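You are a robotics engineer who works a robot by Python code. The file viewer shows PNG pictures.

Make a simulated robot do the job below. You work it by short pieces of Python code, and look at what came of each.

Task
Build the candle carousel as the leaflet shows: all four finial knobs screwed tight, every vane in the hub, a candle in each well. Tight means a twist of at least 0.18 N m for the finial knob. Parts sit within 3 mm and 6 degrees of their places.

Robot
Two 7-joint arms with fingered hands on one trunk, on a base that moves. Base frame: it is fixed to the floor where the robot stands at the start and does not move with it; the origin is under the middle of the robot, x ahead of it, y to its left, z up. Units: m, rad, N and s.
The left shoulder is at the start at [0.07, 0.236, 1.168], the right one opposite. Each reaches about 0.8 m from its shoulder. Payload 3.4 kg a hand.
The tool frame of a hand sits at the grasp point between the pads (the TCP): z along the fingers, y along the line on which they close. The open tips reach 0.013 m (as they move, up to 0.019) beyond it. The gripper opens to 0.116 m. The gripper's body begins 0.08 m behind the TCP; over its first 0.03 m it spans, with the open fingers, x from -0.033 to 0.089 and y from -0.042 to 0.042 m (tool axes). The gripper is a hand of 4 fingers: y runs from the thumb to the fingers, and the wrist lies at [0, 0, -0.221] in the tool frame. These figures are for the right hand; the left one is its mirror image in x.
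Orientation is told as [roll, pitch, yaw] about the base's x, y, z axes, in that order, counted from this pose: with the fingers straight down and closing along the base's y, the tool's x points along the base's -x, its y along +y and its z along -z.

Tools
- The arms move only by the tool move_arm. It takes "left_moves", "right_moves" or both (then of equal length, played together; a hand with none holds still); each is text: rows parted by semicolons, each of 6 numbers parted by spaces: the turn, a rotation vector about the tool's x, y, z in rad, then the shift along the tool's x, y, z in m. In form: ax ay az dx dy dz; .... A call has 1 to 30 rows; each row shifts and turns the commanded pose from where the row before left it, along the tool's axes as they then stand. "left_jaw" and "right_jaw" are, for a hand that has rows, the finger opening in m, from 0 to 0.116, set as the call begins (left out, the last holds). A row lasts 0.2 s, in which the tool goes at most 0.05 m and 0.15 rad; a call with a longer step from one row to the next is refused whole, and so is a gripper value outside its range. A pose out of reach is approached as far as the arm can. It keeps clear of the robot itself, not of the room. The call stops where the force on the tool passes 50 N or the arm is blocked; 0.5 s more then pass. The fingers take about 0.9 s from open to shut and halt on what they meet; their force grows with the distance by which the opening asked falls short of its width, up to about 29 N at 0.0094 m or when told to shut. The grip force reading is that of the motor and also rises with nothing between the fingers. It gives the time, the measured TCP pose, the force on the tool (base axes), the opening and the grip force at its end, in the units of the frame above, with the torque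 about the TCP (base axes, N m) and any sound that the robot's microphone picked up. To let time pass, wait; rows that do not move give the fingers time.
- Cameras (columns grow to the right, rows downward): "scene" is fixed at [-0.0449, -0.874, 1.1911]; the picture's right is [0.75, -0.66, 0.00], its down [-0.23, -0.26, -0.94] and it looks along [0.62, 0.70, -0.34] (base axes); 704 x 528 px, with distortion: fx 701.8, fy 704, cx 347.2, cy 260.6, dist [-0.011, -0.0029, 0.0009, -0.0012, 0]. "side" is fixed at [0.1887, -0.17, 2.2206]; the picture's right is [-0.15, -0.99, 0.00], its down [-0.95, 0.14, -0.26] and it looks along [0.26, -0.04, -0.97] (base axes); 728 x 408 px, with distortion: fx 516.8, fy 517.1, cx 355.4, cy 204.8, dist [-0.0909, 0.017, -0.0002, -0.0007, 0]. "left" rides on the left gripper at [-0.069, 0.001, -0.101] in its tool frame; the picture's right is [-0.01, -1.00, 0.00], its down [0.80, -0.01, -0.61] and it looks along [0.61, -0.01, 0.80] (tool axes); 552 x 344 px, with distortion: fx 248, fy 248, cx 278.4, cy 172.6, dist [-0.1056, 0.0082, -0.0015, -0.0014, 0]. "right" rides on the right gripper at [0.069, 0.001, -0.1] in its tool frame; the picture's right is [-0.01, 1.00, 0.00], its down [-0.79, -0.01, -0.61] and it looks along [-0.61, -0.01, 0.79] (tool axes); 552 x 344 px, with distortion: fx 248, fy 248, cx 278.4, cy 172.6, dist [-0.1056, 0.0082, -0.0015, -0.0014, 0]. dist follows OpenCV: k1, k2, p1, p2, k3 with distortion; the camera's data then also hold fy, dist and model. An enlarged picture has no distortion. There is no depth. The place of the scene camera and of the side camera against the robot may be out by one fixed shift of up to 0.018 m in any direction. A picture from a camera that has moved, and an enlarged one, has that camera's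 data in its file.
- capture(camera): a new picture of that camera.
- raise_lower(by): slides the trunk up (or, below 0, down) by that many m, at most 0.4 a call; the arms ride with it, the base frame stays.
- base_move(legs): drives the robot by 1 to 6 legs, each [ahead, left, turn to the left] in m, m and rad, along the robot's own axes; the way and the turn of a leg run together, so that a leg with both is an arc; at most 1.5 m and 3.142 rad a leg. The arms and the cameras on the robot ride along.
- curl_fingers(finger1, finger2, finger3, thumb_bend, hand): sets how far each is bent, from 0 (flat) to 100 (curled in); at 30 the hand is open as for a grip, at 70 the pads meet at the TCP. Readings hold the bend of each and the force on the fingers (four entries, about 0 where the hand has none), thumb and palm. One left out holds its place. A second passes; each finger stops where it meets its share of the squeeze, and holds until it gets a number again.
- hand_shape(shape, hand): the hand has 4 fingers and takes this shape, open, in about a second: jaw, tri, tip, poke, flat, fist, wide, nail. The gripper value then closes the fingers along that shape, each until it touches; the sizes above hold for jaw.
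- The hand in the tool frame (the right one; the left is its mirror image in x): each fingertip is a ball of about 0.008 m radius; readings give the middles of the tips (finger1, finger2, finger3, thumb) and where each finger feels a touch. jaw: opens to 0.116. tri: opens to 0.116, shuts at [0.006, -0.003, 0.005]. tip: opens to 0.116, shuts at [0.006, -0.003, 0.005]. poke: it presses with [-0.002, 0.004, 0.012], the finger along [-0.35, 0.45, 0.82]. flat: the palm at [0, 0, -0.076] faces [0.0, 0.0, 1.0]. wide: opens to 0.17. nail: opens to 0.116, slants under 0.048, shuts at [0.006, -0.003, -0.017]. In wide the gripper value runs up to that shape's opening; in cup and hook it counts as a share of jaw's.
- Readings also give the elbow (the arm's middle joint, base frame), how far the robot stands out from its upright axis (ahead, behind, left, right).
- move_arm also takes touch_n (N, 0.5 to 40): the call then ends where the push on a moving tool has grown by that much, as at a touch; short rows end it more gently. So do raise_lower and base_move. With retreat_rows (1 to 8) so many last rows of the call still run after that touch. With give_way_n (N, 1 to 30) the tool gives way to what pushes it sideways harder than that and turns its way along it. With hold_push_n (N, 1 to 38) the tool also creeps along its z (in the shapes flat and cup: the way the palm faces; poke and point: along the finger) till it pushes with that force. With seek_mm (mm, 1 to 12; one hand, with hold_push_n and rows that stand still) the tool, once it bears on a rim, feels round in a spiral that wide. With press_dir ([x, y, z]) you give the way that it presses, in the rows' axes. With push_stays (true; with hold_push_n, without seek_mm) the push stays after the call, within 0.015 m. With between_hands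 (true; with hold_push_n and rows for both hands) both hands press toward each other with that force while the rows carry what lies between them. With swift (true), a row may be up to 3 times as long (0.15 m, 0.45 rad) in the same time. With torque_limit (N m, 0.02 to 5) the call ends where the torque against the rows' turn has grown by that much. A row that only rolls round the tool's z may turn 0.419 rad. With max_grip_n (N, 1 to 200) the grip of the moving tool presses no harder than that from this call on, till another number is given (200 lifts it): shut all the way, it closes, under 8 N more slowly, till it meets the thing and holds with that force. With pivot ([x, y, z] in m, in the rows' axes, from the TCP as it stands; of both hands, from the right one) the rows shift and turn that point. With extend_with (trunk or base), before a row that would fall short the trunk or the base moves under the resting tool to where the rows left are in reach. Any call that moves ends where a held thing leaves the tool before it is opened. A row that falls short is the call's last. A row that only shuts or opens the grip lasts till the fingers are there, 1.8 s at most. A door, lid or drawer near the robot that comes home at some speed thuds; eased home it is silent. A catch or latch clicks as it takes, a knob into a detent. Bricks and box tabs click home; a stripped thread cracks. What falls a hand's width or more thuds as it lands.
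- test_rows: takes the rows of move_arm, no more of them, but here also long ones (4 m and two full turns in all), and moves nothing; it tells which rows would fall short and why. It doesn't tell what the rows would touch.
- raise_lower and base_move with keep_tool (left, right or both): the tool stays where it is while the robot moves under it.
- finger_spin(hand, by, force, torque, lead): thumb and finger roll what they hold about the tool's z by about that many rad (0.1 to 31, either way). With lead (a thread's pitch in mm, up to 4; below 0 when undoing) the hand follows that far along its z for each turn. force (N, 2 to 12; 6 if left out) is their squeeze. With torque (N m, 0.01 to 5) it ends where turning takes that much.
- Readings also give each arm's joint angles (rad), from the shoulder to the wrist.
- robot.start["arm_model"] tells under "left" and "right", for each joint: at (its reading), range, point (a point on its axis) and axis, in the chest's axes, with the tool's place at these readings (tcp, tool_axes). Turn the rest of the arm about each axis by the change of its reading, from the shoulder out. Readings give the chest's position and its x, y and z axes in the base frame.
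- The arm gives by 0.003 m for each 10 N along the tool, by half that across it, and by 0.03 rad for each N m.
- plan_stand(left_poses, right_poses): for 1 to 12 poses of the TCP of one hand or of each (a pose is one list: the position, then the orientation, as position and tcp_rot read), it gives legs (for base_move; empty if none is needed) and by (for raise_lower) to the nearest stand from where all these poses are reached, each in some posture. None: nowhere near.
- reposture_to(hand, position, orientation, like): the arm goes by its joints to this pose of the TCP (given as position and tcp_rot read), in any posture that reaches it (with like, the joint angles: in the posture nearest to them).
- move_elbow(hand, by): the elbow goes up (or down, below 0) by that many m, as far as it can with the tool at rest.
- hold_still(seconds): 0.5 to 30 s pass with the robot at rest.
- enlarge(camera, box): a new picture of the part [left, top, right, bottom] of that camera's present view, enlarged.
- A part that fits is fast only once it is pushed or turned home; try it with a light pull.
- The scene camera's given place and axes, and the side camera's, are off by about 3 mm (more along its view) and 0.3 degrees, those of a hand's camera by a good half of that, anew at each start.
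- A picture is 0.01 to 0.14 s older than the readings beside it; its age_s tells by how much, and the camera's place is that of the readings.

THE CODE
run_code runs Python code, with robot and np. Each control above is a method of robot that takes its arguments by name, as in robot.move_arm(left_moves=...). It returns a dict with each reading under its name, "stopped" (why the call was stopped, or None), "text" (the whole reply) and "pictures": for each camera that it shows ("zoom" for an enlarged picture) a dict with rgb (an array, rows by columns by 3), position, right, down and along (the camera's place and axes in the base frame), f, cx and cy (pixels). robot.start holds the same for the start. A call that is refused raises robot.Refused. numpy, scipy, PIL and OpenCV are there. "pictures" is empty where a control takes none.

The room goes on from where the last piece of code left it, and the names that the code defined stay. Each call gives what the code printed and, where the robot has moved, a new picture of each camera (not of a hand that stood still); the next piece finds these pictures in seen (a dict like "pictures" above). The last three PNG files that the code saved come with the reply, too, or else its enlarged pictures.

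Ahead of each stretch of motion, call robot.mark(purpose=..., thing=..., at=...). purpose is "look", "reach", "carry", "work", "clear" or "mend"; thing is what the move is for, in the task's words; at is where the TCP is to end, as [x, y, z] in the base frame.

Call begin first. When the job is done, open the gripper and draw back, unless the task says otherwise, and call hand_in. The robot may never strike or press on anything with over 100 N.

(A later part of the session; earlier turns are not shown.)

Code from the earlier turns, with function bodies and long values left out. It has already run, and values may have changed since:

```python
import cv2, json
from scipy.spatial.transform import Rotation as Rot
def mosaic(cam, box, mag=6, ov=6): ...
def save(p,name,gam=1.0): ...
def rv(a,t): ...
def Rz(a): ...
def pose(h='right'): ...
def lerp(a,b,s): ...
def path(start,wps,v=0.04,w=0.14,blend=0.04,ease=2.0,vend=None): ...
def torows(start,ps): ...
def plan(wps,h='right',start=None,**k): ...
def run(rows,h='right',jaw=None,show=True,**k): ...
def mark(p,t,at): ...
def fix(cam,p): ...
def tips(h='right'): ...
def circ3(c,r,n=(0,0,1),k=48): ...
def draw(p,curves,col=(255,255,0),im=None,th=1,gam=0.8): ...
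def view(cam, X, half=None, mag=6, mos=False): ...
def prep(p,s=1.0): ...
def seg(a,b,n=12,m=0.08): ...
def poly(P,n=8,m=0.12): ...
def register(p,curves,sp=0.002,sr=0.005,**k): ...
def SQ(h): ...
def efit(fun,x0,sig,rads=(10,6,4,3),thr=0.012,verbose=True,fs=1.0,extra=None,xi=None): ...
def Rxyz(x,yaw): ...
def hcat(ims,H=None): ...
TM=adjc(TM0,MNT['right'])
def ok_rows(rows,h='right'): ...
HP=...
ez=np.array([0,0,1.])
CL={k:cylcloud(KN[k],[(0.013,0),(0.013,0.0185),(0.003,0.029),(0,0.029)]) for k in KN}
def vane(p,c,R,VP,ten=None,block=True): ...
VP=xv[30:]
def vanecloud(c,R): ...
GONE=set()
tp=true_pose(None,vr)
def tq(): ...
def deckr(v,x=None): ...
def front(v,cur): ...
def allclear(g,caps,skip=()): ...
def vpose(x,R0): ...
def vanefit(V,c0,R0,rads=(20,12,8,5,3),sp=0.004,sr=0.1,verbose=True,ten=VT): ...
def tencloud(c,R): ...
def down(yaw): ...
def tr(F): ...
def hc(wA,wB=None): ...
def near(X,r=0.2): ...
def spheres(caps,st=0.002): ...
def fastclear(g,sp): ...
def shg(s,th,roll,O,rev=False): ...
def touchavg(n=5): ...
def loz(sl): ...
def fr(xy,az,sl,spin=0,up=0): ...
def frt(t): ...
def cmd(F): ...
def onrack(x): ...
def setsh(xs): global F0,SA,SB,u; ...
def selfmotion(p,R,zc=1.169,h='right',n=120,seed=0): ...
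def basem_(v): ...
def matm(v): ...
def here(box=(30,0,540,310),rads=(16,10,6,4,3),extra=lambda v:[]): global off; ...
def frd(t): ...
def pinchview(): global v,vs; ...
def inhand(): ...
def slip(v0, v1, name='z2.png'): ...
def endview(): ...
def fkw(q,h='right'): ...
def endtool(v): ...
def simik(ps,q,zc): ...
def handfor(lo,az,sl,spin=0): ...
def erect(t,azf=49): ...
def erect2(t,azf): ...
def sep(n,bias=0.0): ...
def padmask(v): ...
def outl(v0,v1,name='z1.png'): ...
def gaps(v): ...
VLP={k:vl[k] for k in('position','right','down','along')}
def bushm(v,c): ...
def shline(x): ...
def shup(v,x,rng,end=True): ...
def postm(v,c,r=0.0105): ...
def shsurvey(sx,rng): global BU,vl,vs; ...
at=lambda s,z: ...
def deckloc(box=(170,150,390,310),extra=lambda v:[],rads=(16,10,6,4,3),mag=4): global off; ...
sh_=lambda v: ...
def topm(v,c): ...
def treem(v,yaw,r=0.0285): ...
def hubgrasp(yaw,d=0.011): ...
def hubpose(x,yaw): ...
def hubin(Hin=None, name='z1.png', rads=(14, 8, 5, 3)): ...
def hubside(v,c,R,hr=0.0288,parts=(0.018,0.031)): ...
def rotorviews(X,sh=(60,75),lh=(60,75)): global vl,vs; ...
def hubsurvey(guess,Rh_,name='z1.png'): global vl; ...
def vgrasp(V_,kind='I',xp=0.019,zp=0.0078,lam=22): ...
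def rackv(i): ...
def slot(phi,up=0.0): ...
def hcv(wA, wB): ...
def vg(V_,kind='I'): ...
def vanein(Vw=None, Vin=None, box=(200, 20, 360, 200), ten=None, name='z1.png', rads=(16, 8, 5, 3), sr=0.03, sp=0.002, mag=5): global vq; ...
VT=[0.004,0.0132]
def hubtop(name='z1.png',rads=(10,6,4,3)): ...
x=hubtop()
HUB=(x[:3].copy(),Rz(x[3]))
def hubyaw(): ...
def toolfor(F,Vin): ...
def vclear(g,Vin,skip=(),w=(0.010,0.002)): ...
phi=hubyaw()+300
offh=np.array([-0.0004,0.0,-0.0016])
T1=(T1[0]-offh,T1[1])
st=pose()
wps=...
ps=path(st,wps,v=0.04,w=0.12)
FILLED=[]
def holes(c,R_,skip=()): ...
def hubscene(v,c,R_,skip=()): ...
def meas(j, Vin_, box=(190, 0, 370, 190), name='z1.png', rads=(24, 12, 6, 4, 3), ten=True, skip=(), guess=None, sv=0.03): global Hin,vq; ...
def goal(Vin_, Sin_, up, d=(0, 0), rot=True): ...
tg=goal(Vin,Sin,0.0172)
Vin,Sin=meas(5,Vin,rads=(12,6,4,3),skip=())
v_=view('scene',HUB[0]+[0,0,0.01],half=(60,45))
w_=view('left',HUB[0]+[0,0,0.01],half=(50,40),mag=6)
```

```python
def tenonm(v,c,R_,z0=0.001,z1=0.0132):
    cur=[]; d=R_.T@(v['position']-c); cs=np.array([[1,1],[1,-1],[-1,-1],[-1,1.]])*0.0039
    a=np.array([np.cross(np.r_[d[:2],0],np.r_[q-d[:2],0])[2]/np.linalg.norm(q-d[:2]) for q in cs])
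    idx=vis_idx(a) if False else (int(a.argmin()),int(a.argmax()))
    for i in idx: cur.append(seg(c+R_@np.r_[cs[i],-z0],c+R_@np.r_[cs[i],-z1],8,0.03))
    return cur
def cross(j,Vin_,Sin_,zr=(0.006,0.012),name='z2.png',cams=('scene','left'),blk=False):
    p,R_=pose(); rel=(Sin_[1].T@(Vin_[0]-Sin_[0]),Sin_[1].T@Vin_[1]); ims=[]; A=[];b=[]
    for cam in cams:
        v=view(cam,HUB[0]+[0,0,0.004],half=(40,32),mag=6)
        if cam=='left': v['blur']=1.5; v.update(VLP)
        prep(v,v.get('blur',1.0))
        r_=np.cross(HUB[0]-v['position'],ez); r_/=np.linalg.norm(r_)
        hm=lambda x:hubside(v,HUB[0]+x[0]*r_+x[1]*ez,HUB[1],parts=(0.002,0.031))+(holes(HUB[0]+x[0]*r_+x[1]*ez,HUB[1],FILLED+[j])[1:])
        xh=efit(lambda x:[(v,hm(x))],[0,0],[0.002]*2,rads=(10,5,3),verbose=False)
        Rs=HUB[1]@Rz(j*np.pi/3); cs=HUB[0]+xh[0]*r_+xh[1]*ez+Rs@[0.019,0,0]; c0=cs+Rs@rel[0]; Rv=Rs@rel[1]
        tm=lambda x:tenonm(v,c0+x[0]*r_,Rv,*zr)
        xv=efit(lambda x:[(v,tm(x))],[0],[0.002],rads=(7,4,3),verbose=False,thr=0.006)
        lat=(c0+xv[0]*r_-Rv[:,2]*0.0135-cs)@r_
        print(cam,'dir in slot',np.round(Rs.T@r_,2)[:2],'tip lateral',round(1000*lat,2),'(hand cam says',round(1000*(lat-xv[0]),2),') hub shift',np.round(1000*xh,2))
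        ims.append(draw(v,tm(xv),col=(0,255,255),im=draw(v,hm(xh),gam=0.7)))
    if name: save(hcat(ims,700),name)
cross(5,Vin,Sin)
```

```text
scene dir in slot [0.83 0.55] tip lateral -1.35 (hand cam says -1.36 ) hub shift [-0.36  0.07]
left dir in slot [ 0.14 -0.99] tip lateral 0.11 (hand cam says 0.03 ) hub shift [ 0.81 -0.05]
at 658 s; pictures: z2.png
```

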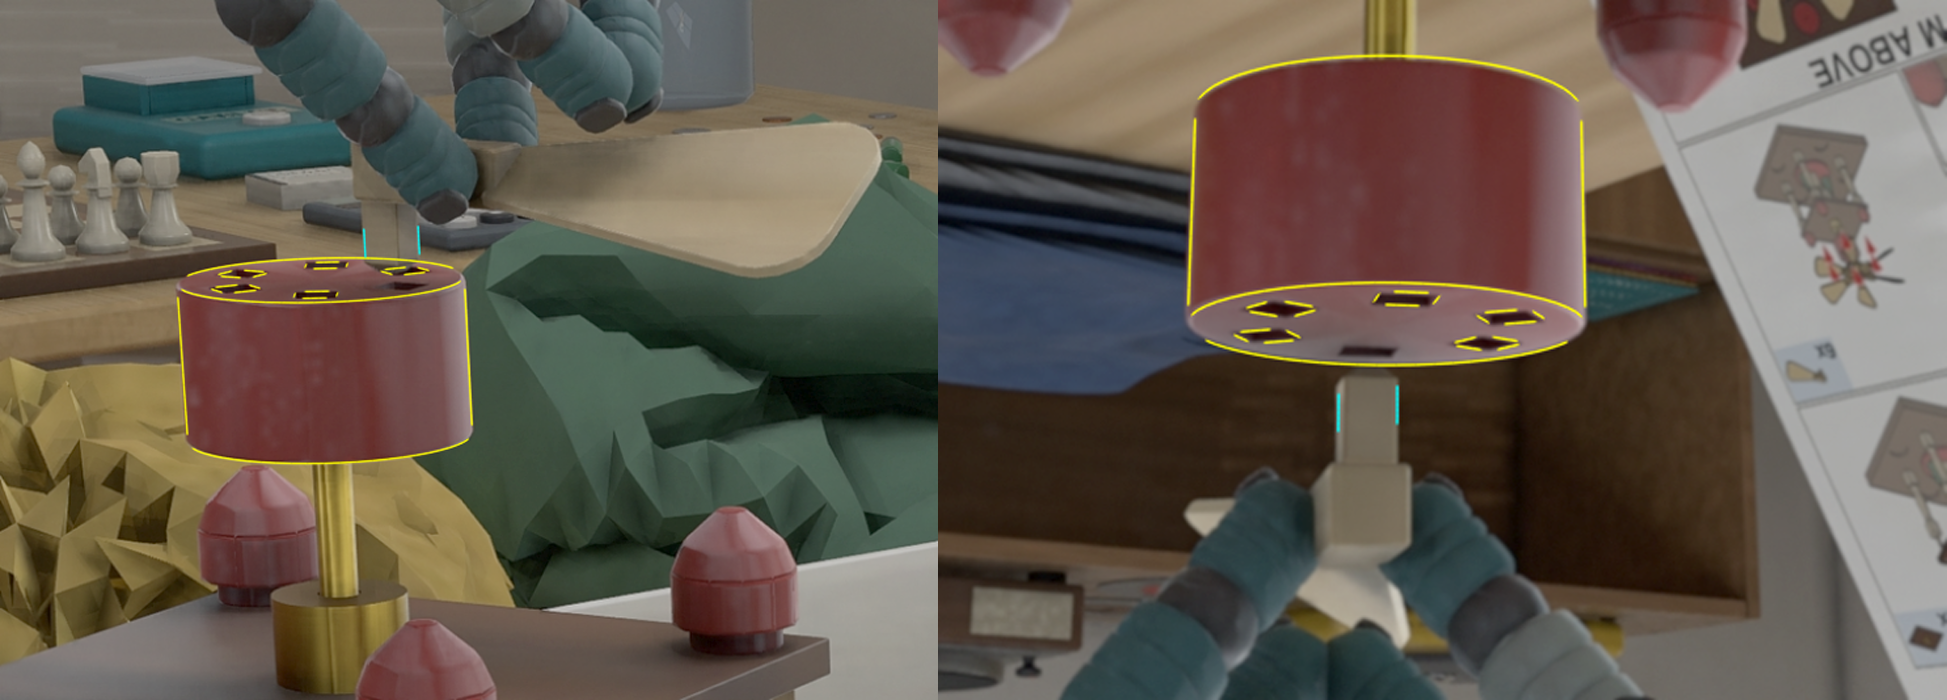

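```python
t1=goal(Vin,Sin,0.0165); t2=goal(Vin,Sin,0.009)
run(torows(pose(),[t1]+[lerp(t1,t2,s) for s in (0.15,0.4,0.7,1.0)]),touch_n=1.8); tips()
Vin,Sin=meas(5,Vin,rads=(12,6,4,3),skip=(5,),ten=False)
v_=view('scene',HUB[0]+[0,0,0.01],half=(60,45)); w_=view('left',HUB[0]+[0,0,0.01],half=(50,40),mag=6); save(hcat([v_['rgb'],w_['rgb']],650),'z2.png')
```

```text
t 659.2 stop: None | p [0.5859, 0.0588, 1.0408] rpy [  0.6 -26.7 -64.6] F [-0.8, 0.9, -0.4] M [0.02, -0.02, 0.0] w 0.01 g 13.9
   >> right joints allow a turn about the tool's z of: [5.236, -0.873]
tips tool [[0.0186, 0.0106, 0.0036], [-0.0193, 0.0064, 0.002], [-0.0188, -0.0054, 0.0014], [0.0193, -0.0113, 0.0032]] forces [11.6, 0.0, 0.0, 0.0, 11.6, 0.0]
fit n 64 med|r| 0.74 inl 0.89 x [ 0.0606  0.0009  0.0003  0.0058  0.0051 -0.0042] sd [0.     0.     0.0001 0.004  0.0036 0.0024]
tenon tip in slot [ 0.49  0.07 -4.38] origin [ 0.49 -0.03  9.12] rot [ 0.46 -0.01  0.5 ] | in-hand change [-0.41  0.02  0.44] [ 0.26  0.26 -0.1 ]
at 659 s; pictures: scene, right, side, z1.png, z2.png
```

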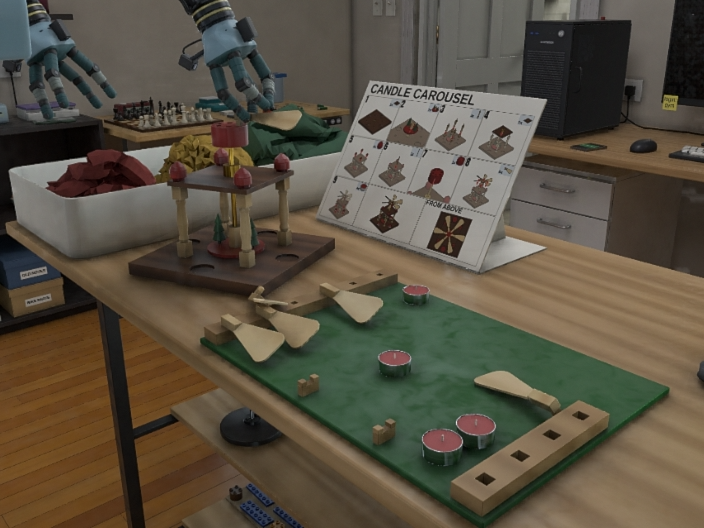

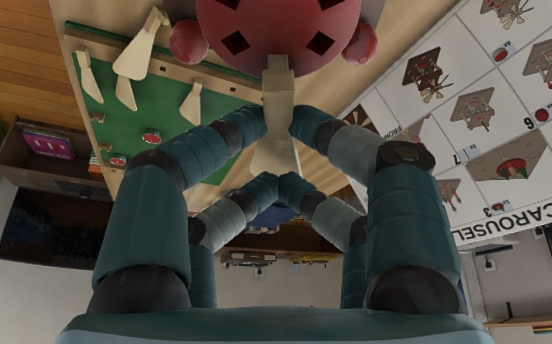

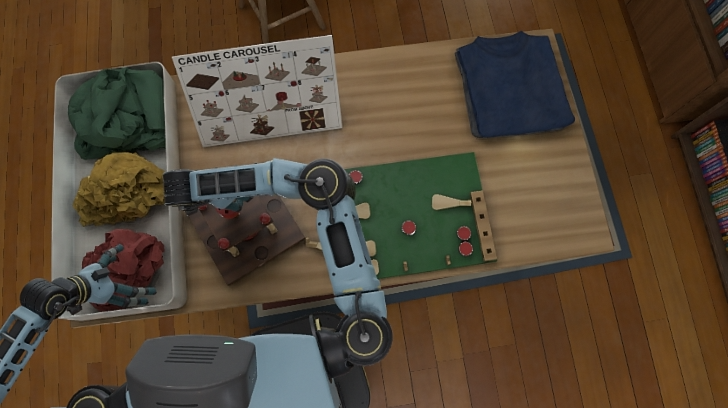

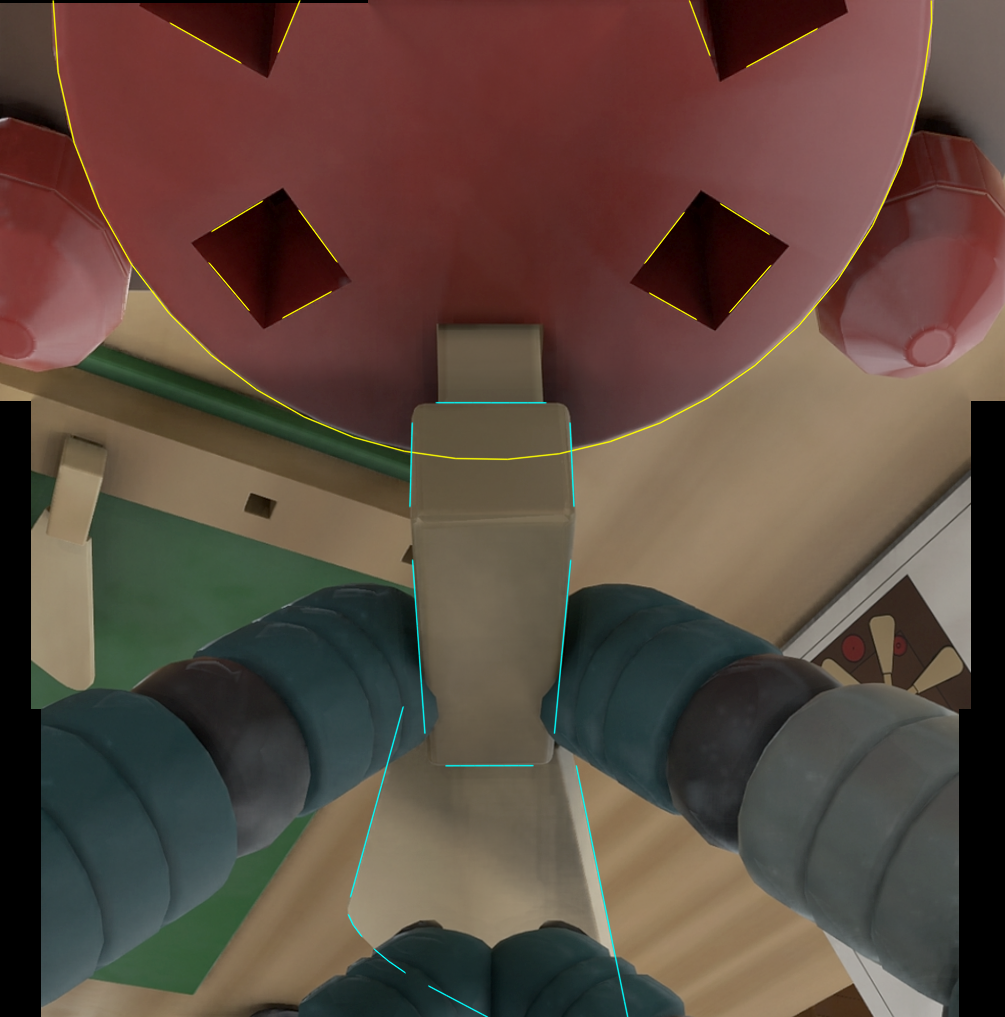

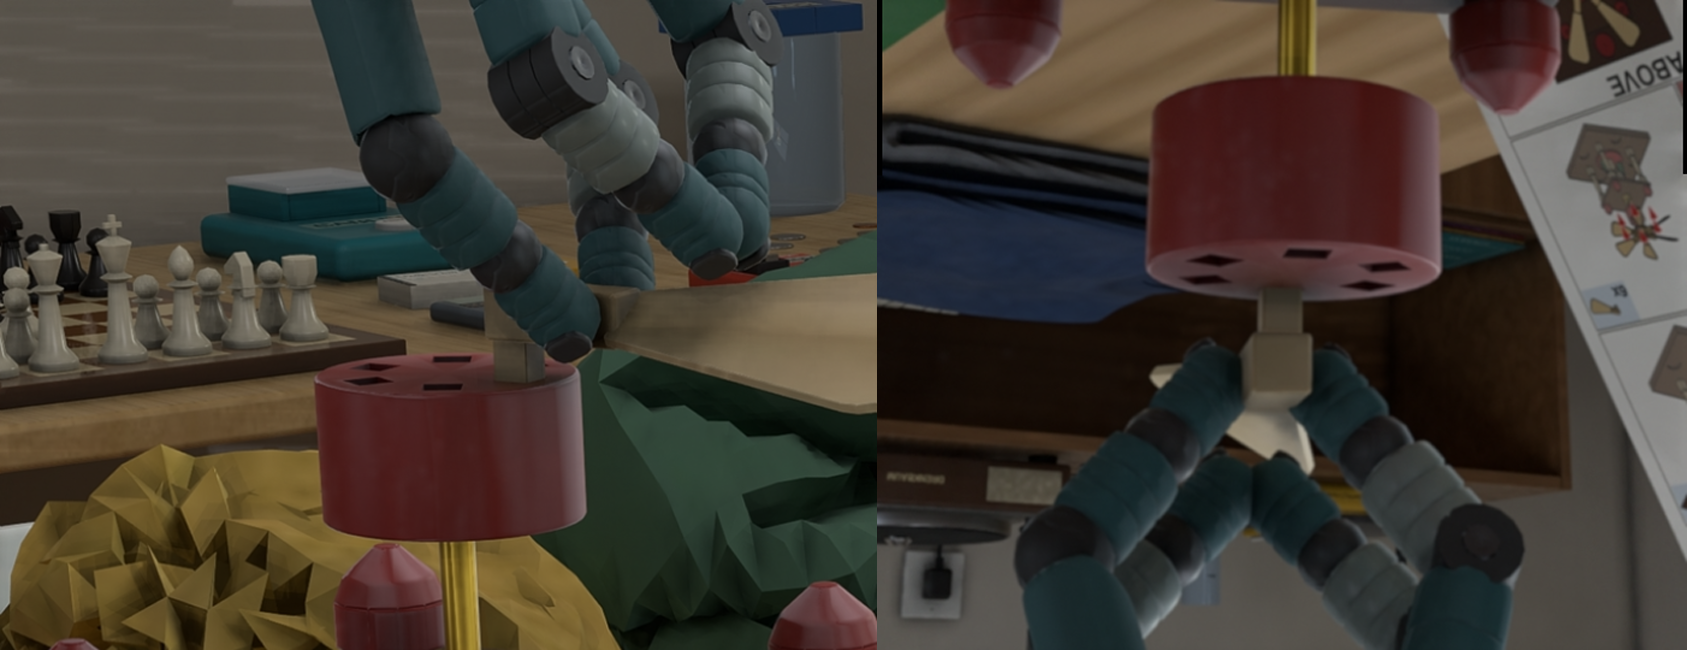

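```python
st=pose(); t2=(st[0]+[0,0,-0.0105],st[1])
mark('work','vane',t2[0])
run(torows(st,[lerp(st,t2,s) for s in (0.2,0.42,0.62,0.78,0.9,1.0)]),touch_n=3); tips()
Vin,Sin=meas(5,Vin,rads=(12,6,4,3),skip=(5,),ten=False)
v_=view('scene',HUB[0]+[0,0,0.01],half=(60,45)); w_=view('left',HUB[0]+[0,0,0.01],half=(50,40),mag=6); save(hcat([v_['rgb'],w_['rgb']],650),'z2.png')
```

```text
t 660.7 stop: None | p [0.5868, 0.0567, 1.0303] rpy [  0.7 -26.5 -64.6] F [0.2, -0.7, 2.2] M [0.04, 0.0, 0.03] w 0.01 g 14.0
   >> right joints allow a turn about the tool's z of: [5.236, -0.873]
tips tool [[0.0186, 0.0106, 0.0036], [-0.0193, 0.0064, 0.002], [-0.0188, -0.0054, 0.0014], [0.0193, -0.0113, 0.0032]] forces [11.9, 0.0, 0.0, 0.0, 12.0, 0.0]
fit n 76 med|r| 0.64 inl 0.82 x [ 0.0561  0.0012 -0.0087  0.0195  0.012  -0.0028] sd [0.     0.     0.0001 0.0033 0.0029 0.0021]
tenon tip in slot [  0.53   0.04 -13.69] origin [ 0.69 -0.11 -0.19] rot [0.63 0.67 0.4 ] | in-hand change [-0.29  0.07 -0.39] [ 0.18  1.38 -0.1 ]
at 661 s; pictures: scene, right, side, z1.png, z2.png
```

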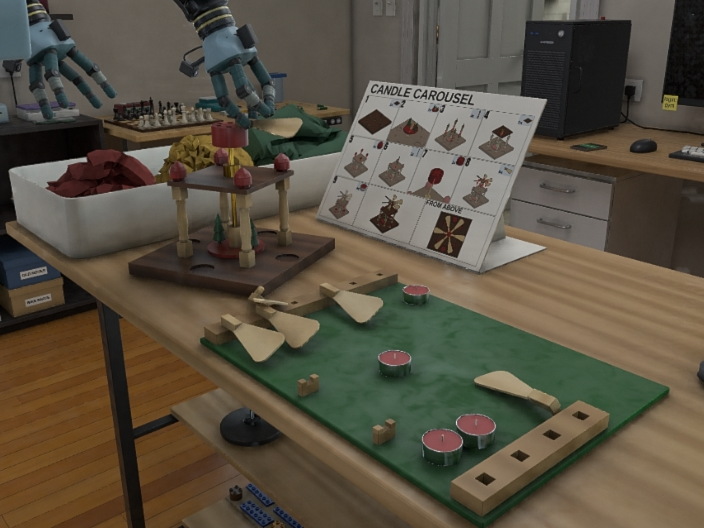

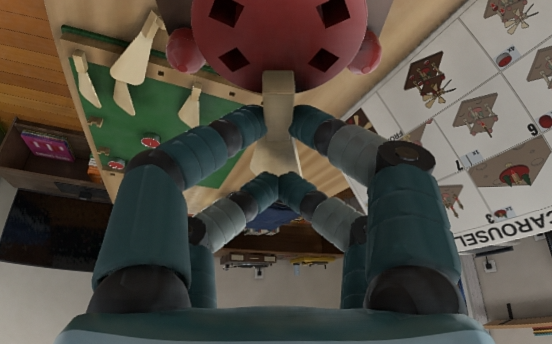

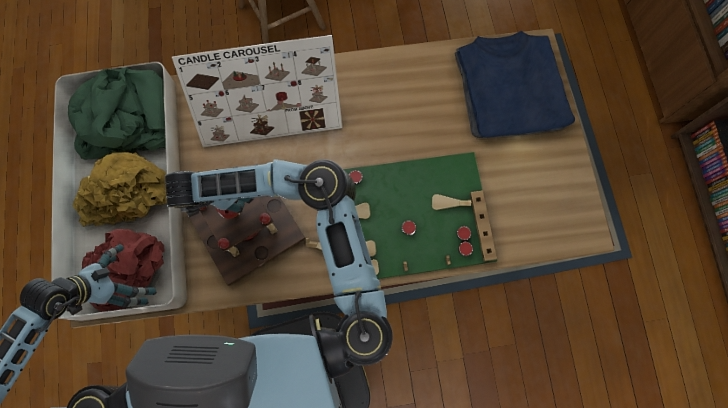

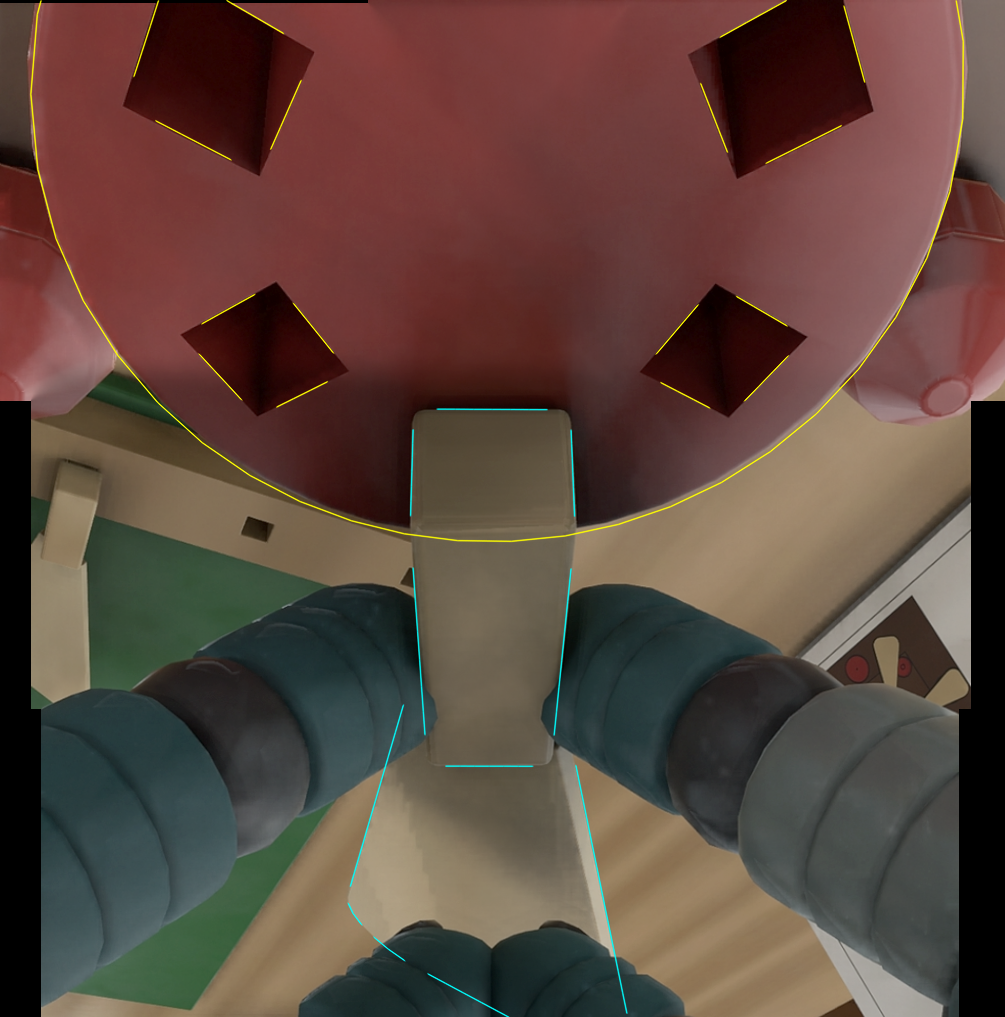

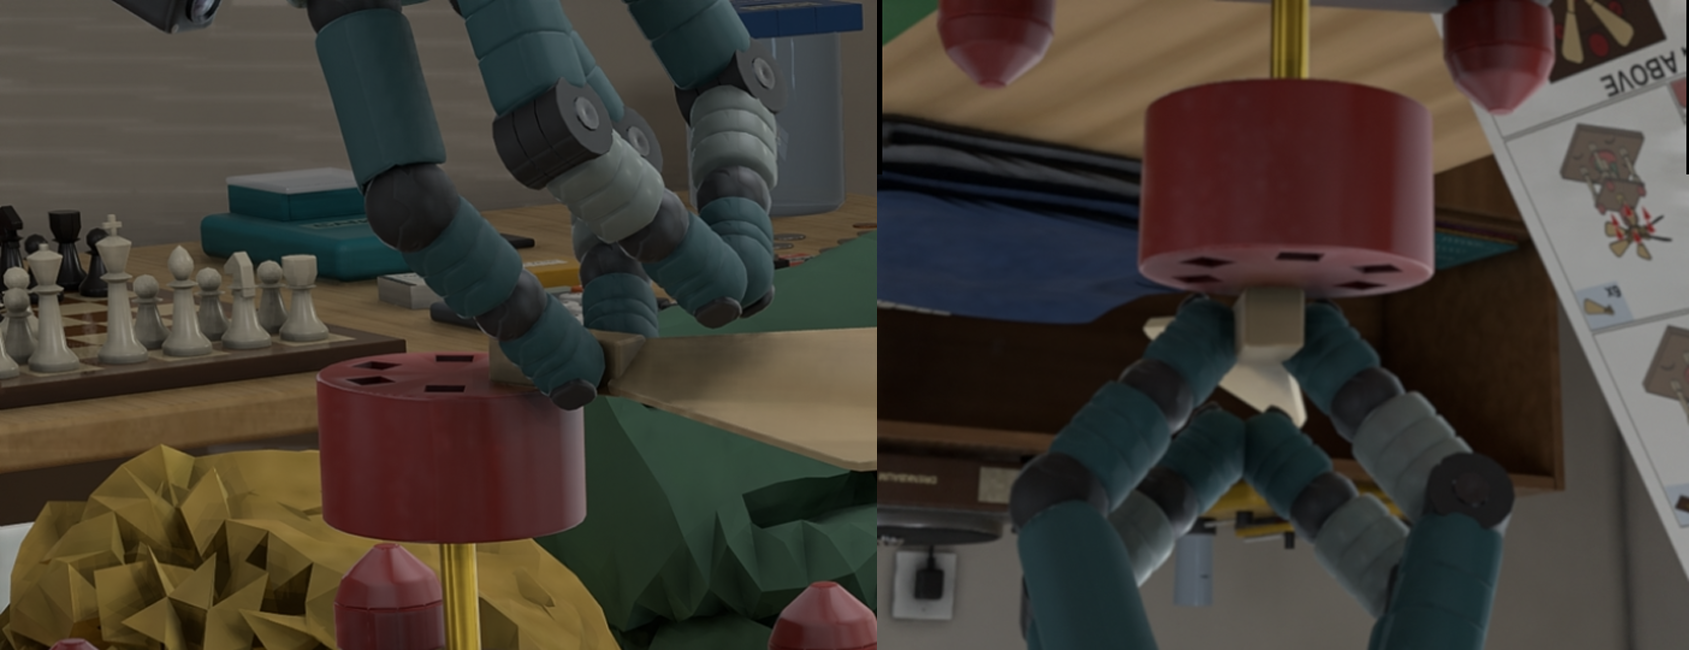

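```python
def hubv(j,up=0.0): Rs=HUB[1]@Rz(j*np.pi/3); return HUB[0]+Rs@[0.019,0,up],Rs
def setmounted():
    for j in FILLED: CL[f'm{j}']=vanecloud(*hubv(j))
FILLED.append(5); setmounted()
offm=np.array([-0.001,-0.0016,-0.0013])
def topick(G,hgt=0.02,ymid=-0.11,zmid=1.02):
    hov=(G[0]-offm+[0,0,hgt],G[1]); st=pose(); s1=(st[0]+[0,0,0.035],st[1])
    mid=(np.array([0.3*st[0][0]+0.7*hov[0][0],ymid,zmid]),lerp(st,hov,0.6)[1])
    wps=[(s1[0],s1[1],0.018),(mid[0],mid[1],0.06),(hov[0]+[0,0,0.03],hov[1],0.03),hov]
    return hov,wps
G=vg(rackv(3)); hov,wps=topick(G,ymid=-0.14,zmid=1.03); st=pose()
ps=path(st,wps,v=0.04,w=0.14)
for p_ in ps: print(np.round(p_[0],3),allclear(p_,hc(0.022)))
print(ok_rows(torows(st,ps)))
```

```text
[0.587 0.057 1.043] [('m5', 5.6), ('hubup', 14.9), ('shaftup', 40.2)]
[0.586 0.047 1.062] [('m5', 18.5), ('hubup', 34.8), ('shaftup', 58.0)]
[0.581 0.011 1.057] [('m5', 15.8), ('hubup', 52.0), ('shaftup', 78.2)]
[ 0.576 -0.025  1.051] [('m5', 19.4), ('hubup', 78.1), ('knobs', 83.2)]
[ 0.571 -0.061  1.044] [('m5', 31.3), ('hubup', 82.0), ('knobs', 98.3)]
[ 0.567 -0.097  1.037] [('m5', 52.1), ('hubup', 91.0), ('shaftup', 113.8)]
[ 0.562 -0.128  1.019] [('m5', 71.2), ('hubup', 99.2), ('knobs', 111.3)]
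[ 0.558 -0.148  0.989] [('m5', 53.4), ('knobs', 92.9), ('hubup', 101.6)]
[ 0.556 -0.158  0.953] [('m5', 41.6), ('knobs', 72.2), ('deck', 85.7)]
[ 0.553 -0.167  0.917] [('m5', 48.8), ('knobs', 57.9), ('deck', 64.7)]
[ 0.551 -0.174  0.881] [('v3', 45.8), ('m5', 51.7), ('knobs', 55.7)]
[ 0.55  -0.177  0.857] [('v3', 22.7), ('rack', 32.5), ('m5', 39.3)]
[ 0.55  -0.177  0.845] [('v3', 12.0), ('rack', 20.3), ('m5', 33.9)]
True
at 661 s; pictures: scene, side
```

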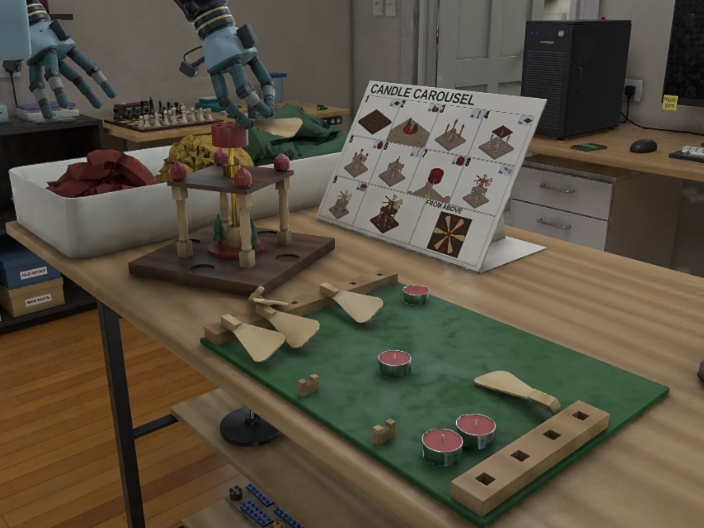

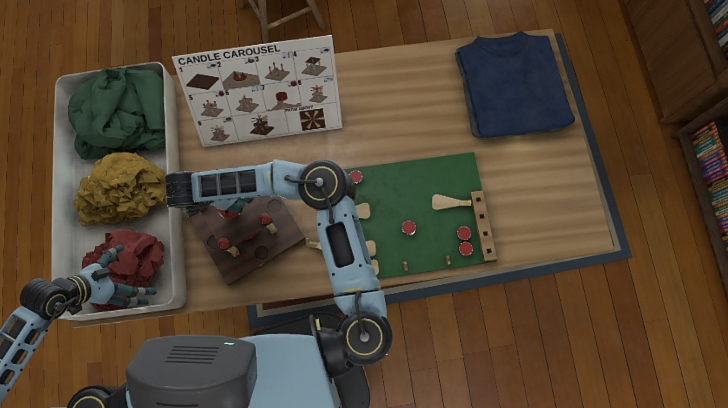

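```python
mark('clear','vane',pose()[0]+[0,0,0.035])
run([np.zeros(6)]*2,jaw=0.022); tips()
def rotor(name='z1.png',rads=(12,6,4,3),use=('side','scene','left'),sy=0.15):
    # hub centre and turn from the mounted vanes
    global HUB
    V=[]
    for cam in use:
        v=view(cam,HUB[0],half={'side':(62,62),'scene':(105,50),'left':(125,75)}[cam],mag={'side':6,'scene':5,'left':4}[cam])
        if cam=='left':
            v['blur']=1.5; v.update(VLP); prep(v,1.5); v=register(v,front(v,deckr(v)),sp=0.001,sr=0.002,rads=(12,8,5,3),verbose=False)
        else: prep(v)
        V.append(v)
    def m(v,x):
        R_=Rz(x[3]); cur=hubside(v,x[:3],R_,parts=(0.002,0.031)) if v['position'][2]<1.5 else []
        return front(v,cur+hubscene(v,x[:3],R_))
    x=efit(lambda x:[(v,m(v,x)) for v in V],np.r_[HUB[0],np.radians(hubyaw())],[0.001]*3+[sy],rads=rads)
    print('hub',np.round(x[:3],4),'yaw',round(np.degrees(x[3]),2),'was',round(hubyaw(),2))
    if name: save(hcat([draw(v,m(v,x),gam=0.7) for v in V],480),name)
    HUB=(x[:3].copy(),Rz(x[3])); setmounted()
rotor(use=('scene','left'))
```

```text
t 662.1 stop: None | p [0.5863, 0.0576, 1.0287] rpy [  0.7 -26.6 -64.6] F [-0.8, 0.3, -0.5] M [-0.02, -0.03, 0.0] w 0.0218 g 0.0
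   >> right joints allow a turn about the tool's z of: [5.236, -0.873]
tips tool [[0.0187, 0.0186, 0.0036], [-0.0191, 0.0177, 0.0047], [-0.0179, -0.0185, 0.0045], [0.0184, -0.0196, 0.0047]] forces [0.0, 0.0, 0.0, 0.0, 0.0, 0.0]
fit n 457 med|r| 1.06 inl 0.68 x [ 0.5642  0.1062  1.012  -0.1144] sd [0.0001 0.0001 0.     0.0032]
hub [0.5642 0.1062 1.012 ] yaw -6.56 was -5.65
at 662 s; pictures: scene, right, side, z1.png
```

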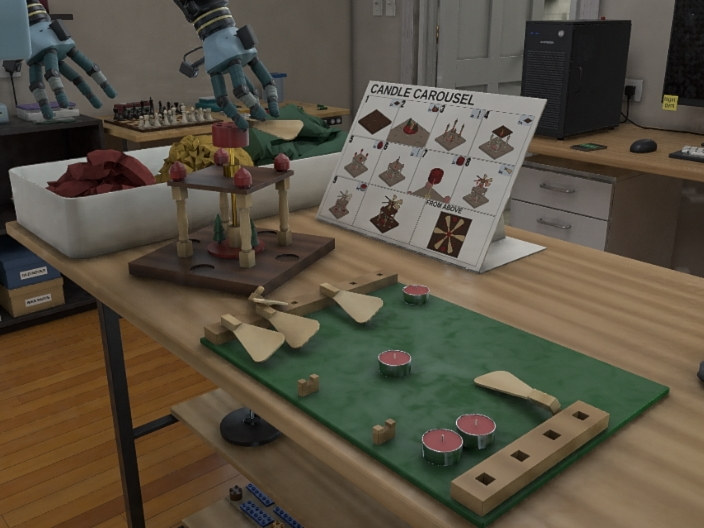

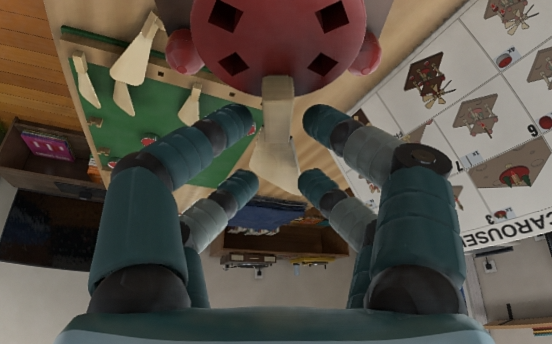

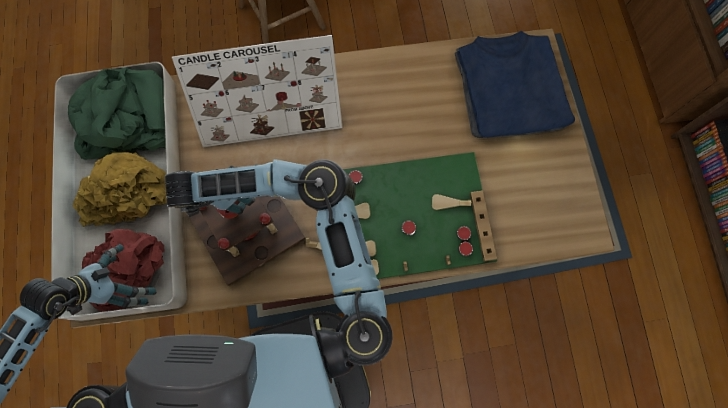

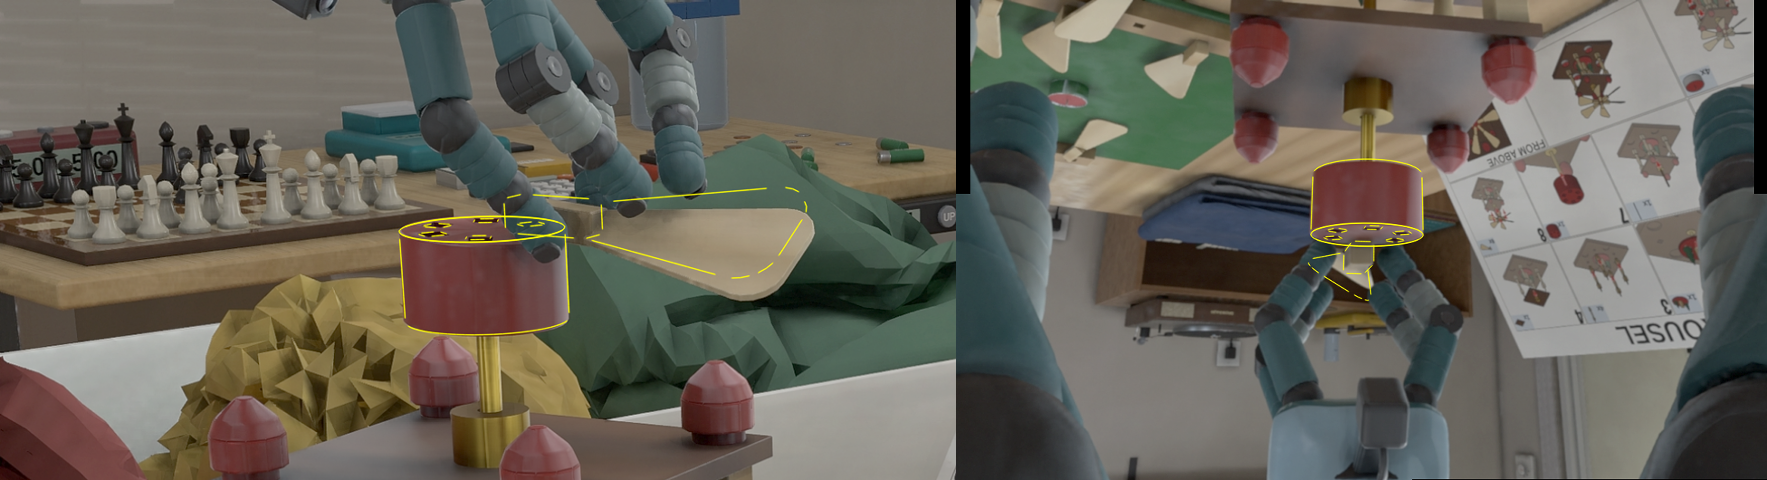

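```python
Vin2,Sin2=meas(5,Vin,rads=(12,6,4,3),skip=(5,),ten=False,box=(190,0,370,215),sv=0.1,name=None) if False else (None,None)
vs=view('scene',HUB[0]+[0.02,-0.04,0],half=(60,42)); prep(vs)
vq=fix('right',mosaic('right',[190,0,370,215],mag=5)); p_,R_=pose(); p_=p_+offh
vq.update(position=p_+R_@TM['position'],**{a:R_@TM[a] for a in('right','down','along')}); prep(vq)
vq=register(vq,holes(HUB[0],HUB[1],[5]),sp=0.002,sr=0.004,rads=(16,8,5,3))
c0,R0_=hubv(5); R0_=R0_@rv([0,1,0],0.06)
Vm=vanefit([vs,vq],c0,R0_,rads=(16,8,5,3),sp=0.001,sr=0.05,ten=None)
print('vane vs slot',1000*hubv(5)[1].T@(Vm[0]-hubv(5)[0]),np.degrees(Rot.from_matrix(hubv(5)[1].T@Vm[1]).as_rotvec()))
xh=efit(lambda x:[(vs,hubside(vs,x[:3],Rxyz([x[3],x[4],0],0)@HUB[1],parts=(0.012,0.031)))],np.r_[HUB[0],0,0],[0.002]*3+[0.03]*2,rads=(8,5,3))
print('hub tilt',np.degrees(xh[3:]))
save(hcat([draw(vs,vane(vs,*Vm,VP),gam=0.6),draw(vq,vane(vq,*Vm,VP),gam=0.7)],800),'z1.png')
w_=view('left',HUB[0]+[0,0,0.005],half=(30,22),mag=6); save(cv2.resize((255*(w_['rgb']/255.)**0.6).astype(np.uint8),None,fx=2,fy=2,interpolation=cv2.INTER_CUBIC),'z2.png')
```

```text
fit n 68 med|r| 0.84 inl 0.69 x [ 0.0001  0.0007  0.001  -0.0028 -0.0048 -0.0034] sd [0.0002 0.0003 0.0002 0.0031 0.0026 0.0021]
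fit n 135 med|r| 0.54 inl 0.81 x [ 0.5727  0.0871  1.0114  0.0117 -0.0094  0.0097] sd [0.0001 0.0001 0.0001 0.0018 0.0031 0.001 ]
vane vs slot [ 1.8693  0.1951 -0.6636] [0.7434 3.8391 0.5795]
fit n 79 med|r| 0.7 inl 0.91 x [0.5638 0.1051 1.0119 0.0257 0.0024] sd [0.0009 0.0014 0.0003 0.0035 0.0048]
hub tilt [1.4751 0.1369]
at 662 s; pictures: z1.png, z2.png
```

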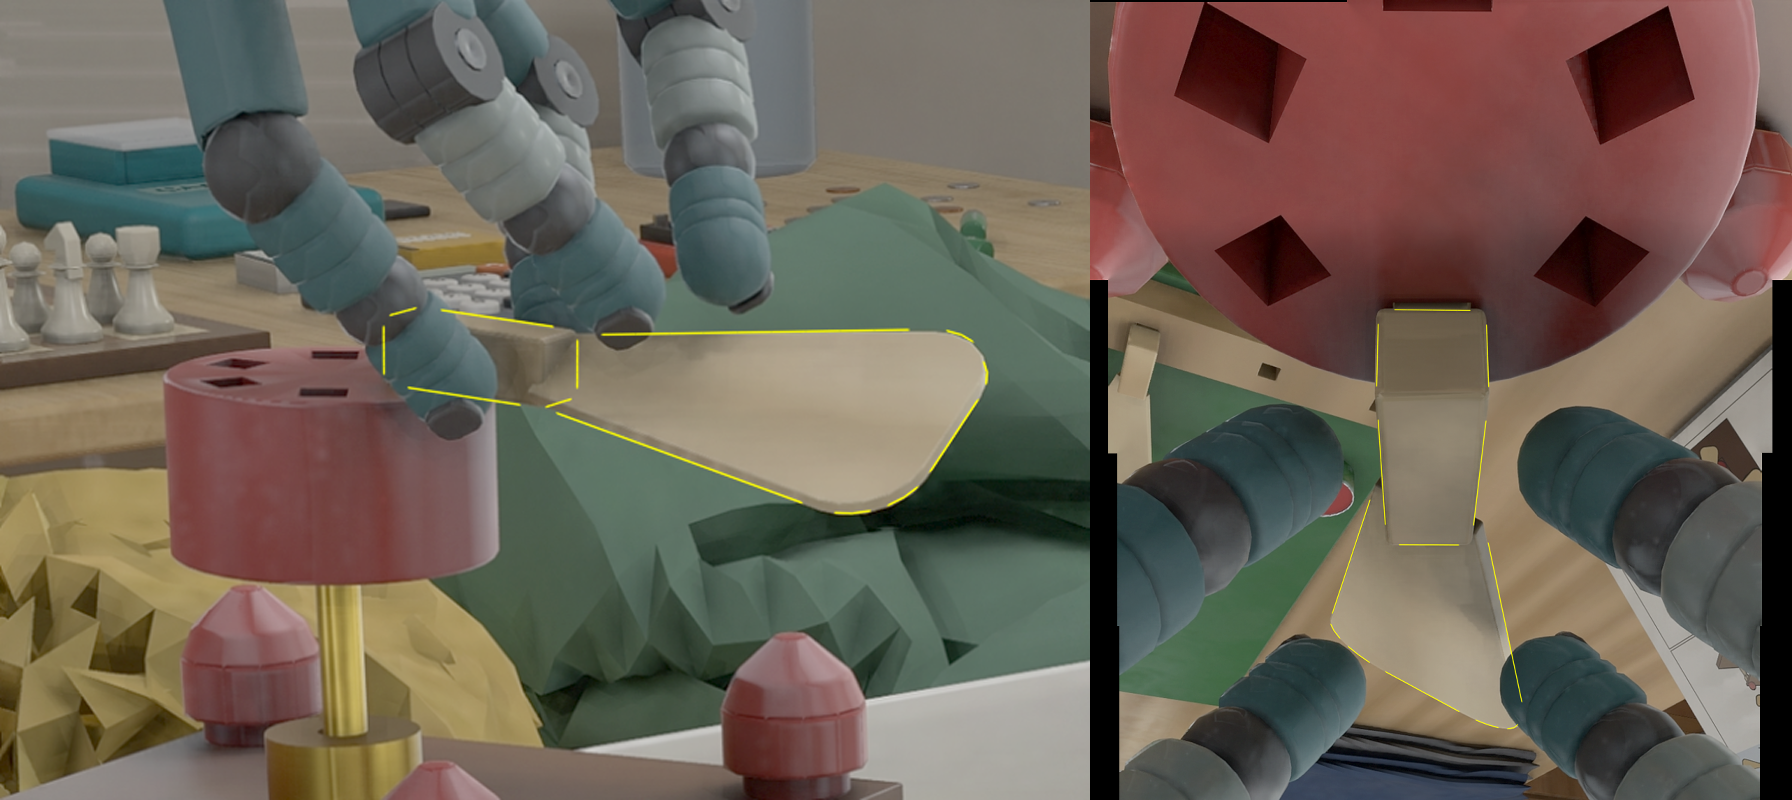

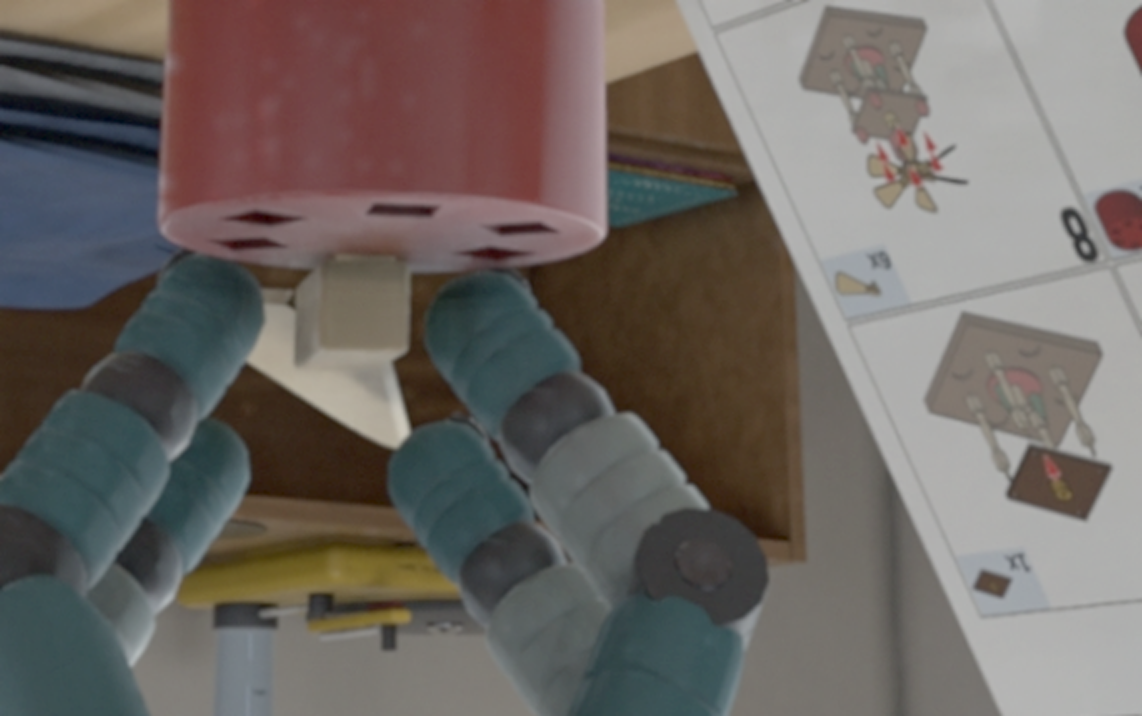

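```python
hov,wps=topick(G,ymid=-0.14,zmid=1.04); wps[0]=(pose()[0]+[0,0,0.042],pose()[1],0.018)
mark('reach','vane',G[0]-offm)
run(plan(wps,v=0.04,w=0.14)); tips()
off=offm.copy(); here()
Vin=vanein(rackv(3))
Vw=(tp[0]+tp[1]@Vin[0],tp[1]@Vin[1]); print(Vw[0],rackv(3)[0],np.degrees(Rot.from_matrix(rackv(3)[1].T@Vw[1]).as_rotvec()))
rotor(name='z2.png')
```

```text
t 666.2 stop: None | p [0.5511, -0.1755, 0.8459] rpy [  0.5 -25.4 -90.7] F [-0.3, -0.3, 0.0] M [-0.01, 0.03, 0.0] w 0.0216 g 0.1
   >> right joints allow a turn about the tool's z of: [5.061, -1.222]
tips tool [[0.0187, 0.0186, 0.0036], [-0.019, 0.0184, 0.0054], [-0.0188, -0.0191, 0.0048], [0.0184, -0.0196, 0.0047]] forces [0.1, 0.0, 0.0, 0.0, 0.0, 0.0]
fit n 299 med|r| 0.66 inl 0.83 x [-0.0003 -0.0013 -0.001   0.0001 -0.003  -0.0006] sd [0.0001 0.0001 0.0001 0.0007 0.0004 0.0003]
true-read [-1.2139 -2.8836 -2.3116]
fit n 81 med|r| 0.51 inl 0.98 x [ 0.048  -0.0008  0.0216 -0.0056 -0.0004  0.0049] sd [0.0001 0.     0.0004 0.0033 0.0022 0.0021]
[ 0.5498 -0.1443  0.8034] [ 0.5497 -0.144   0.8041] [ 0.4125 -0.0216 -0.1037]
fit n 651 med|r| 1.0 inl 0.68 x [ 0.5644  0.1053  1.012  -0.1173] sd [0.0001 0.0001 0.     0.0018]
hub [0.5644 0.1053 1.012 ] yaw -6.72 was -6.56
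at 666 s; pictures: scene, right, side, z1.png
```

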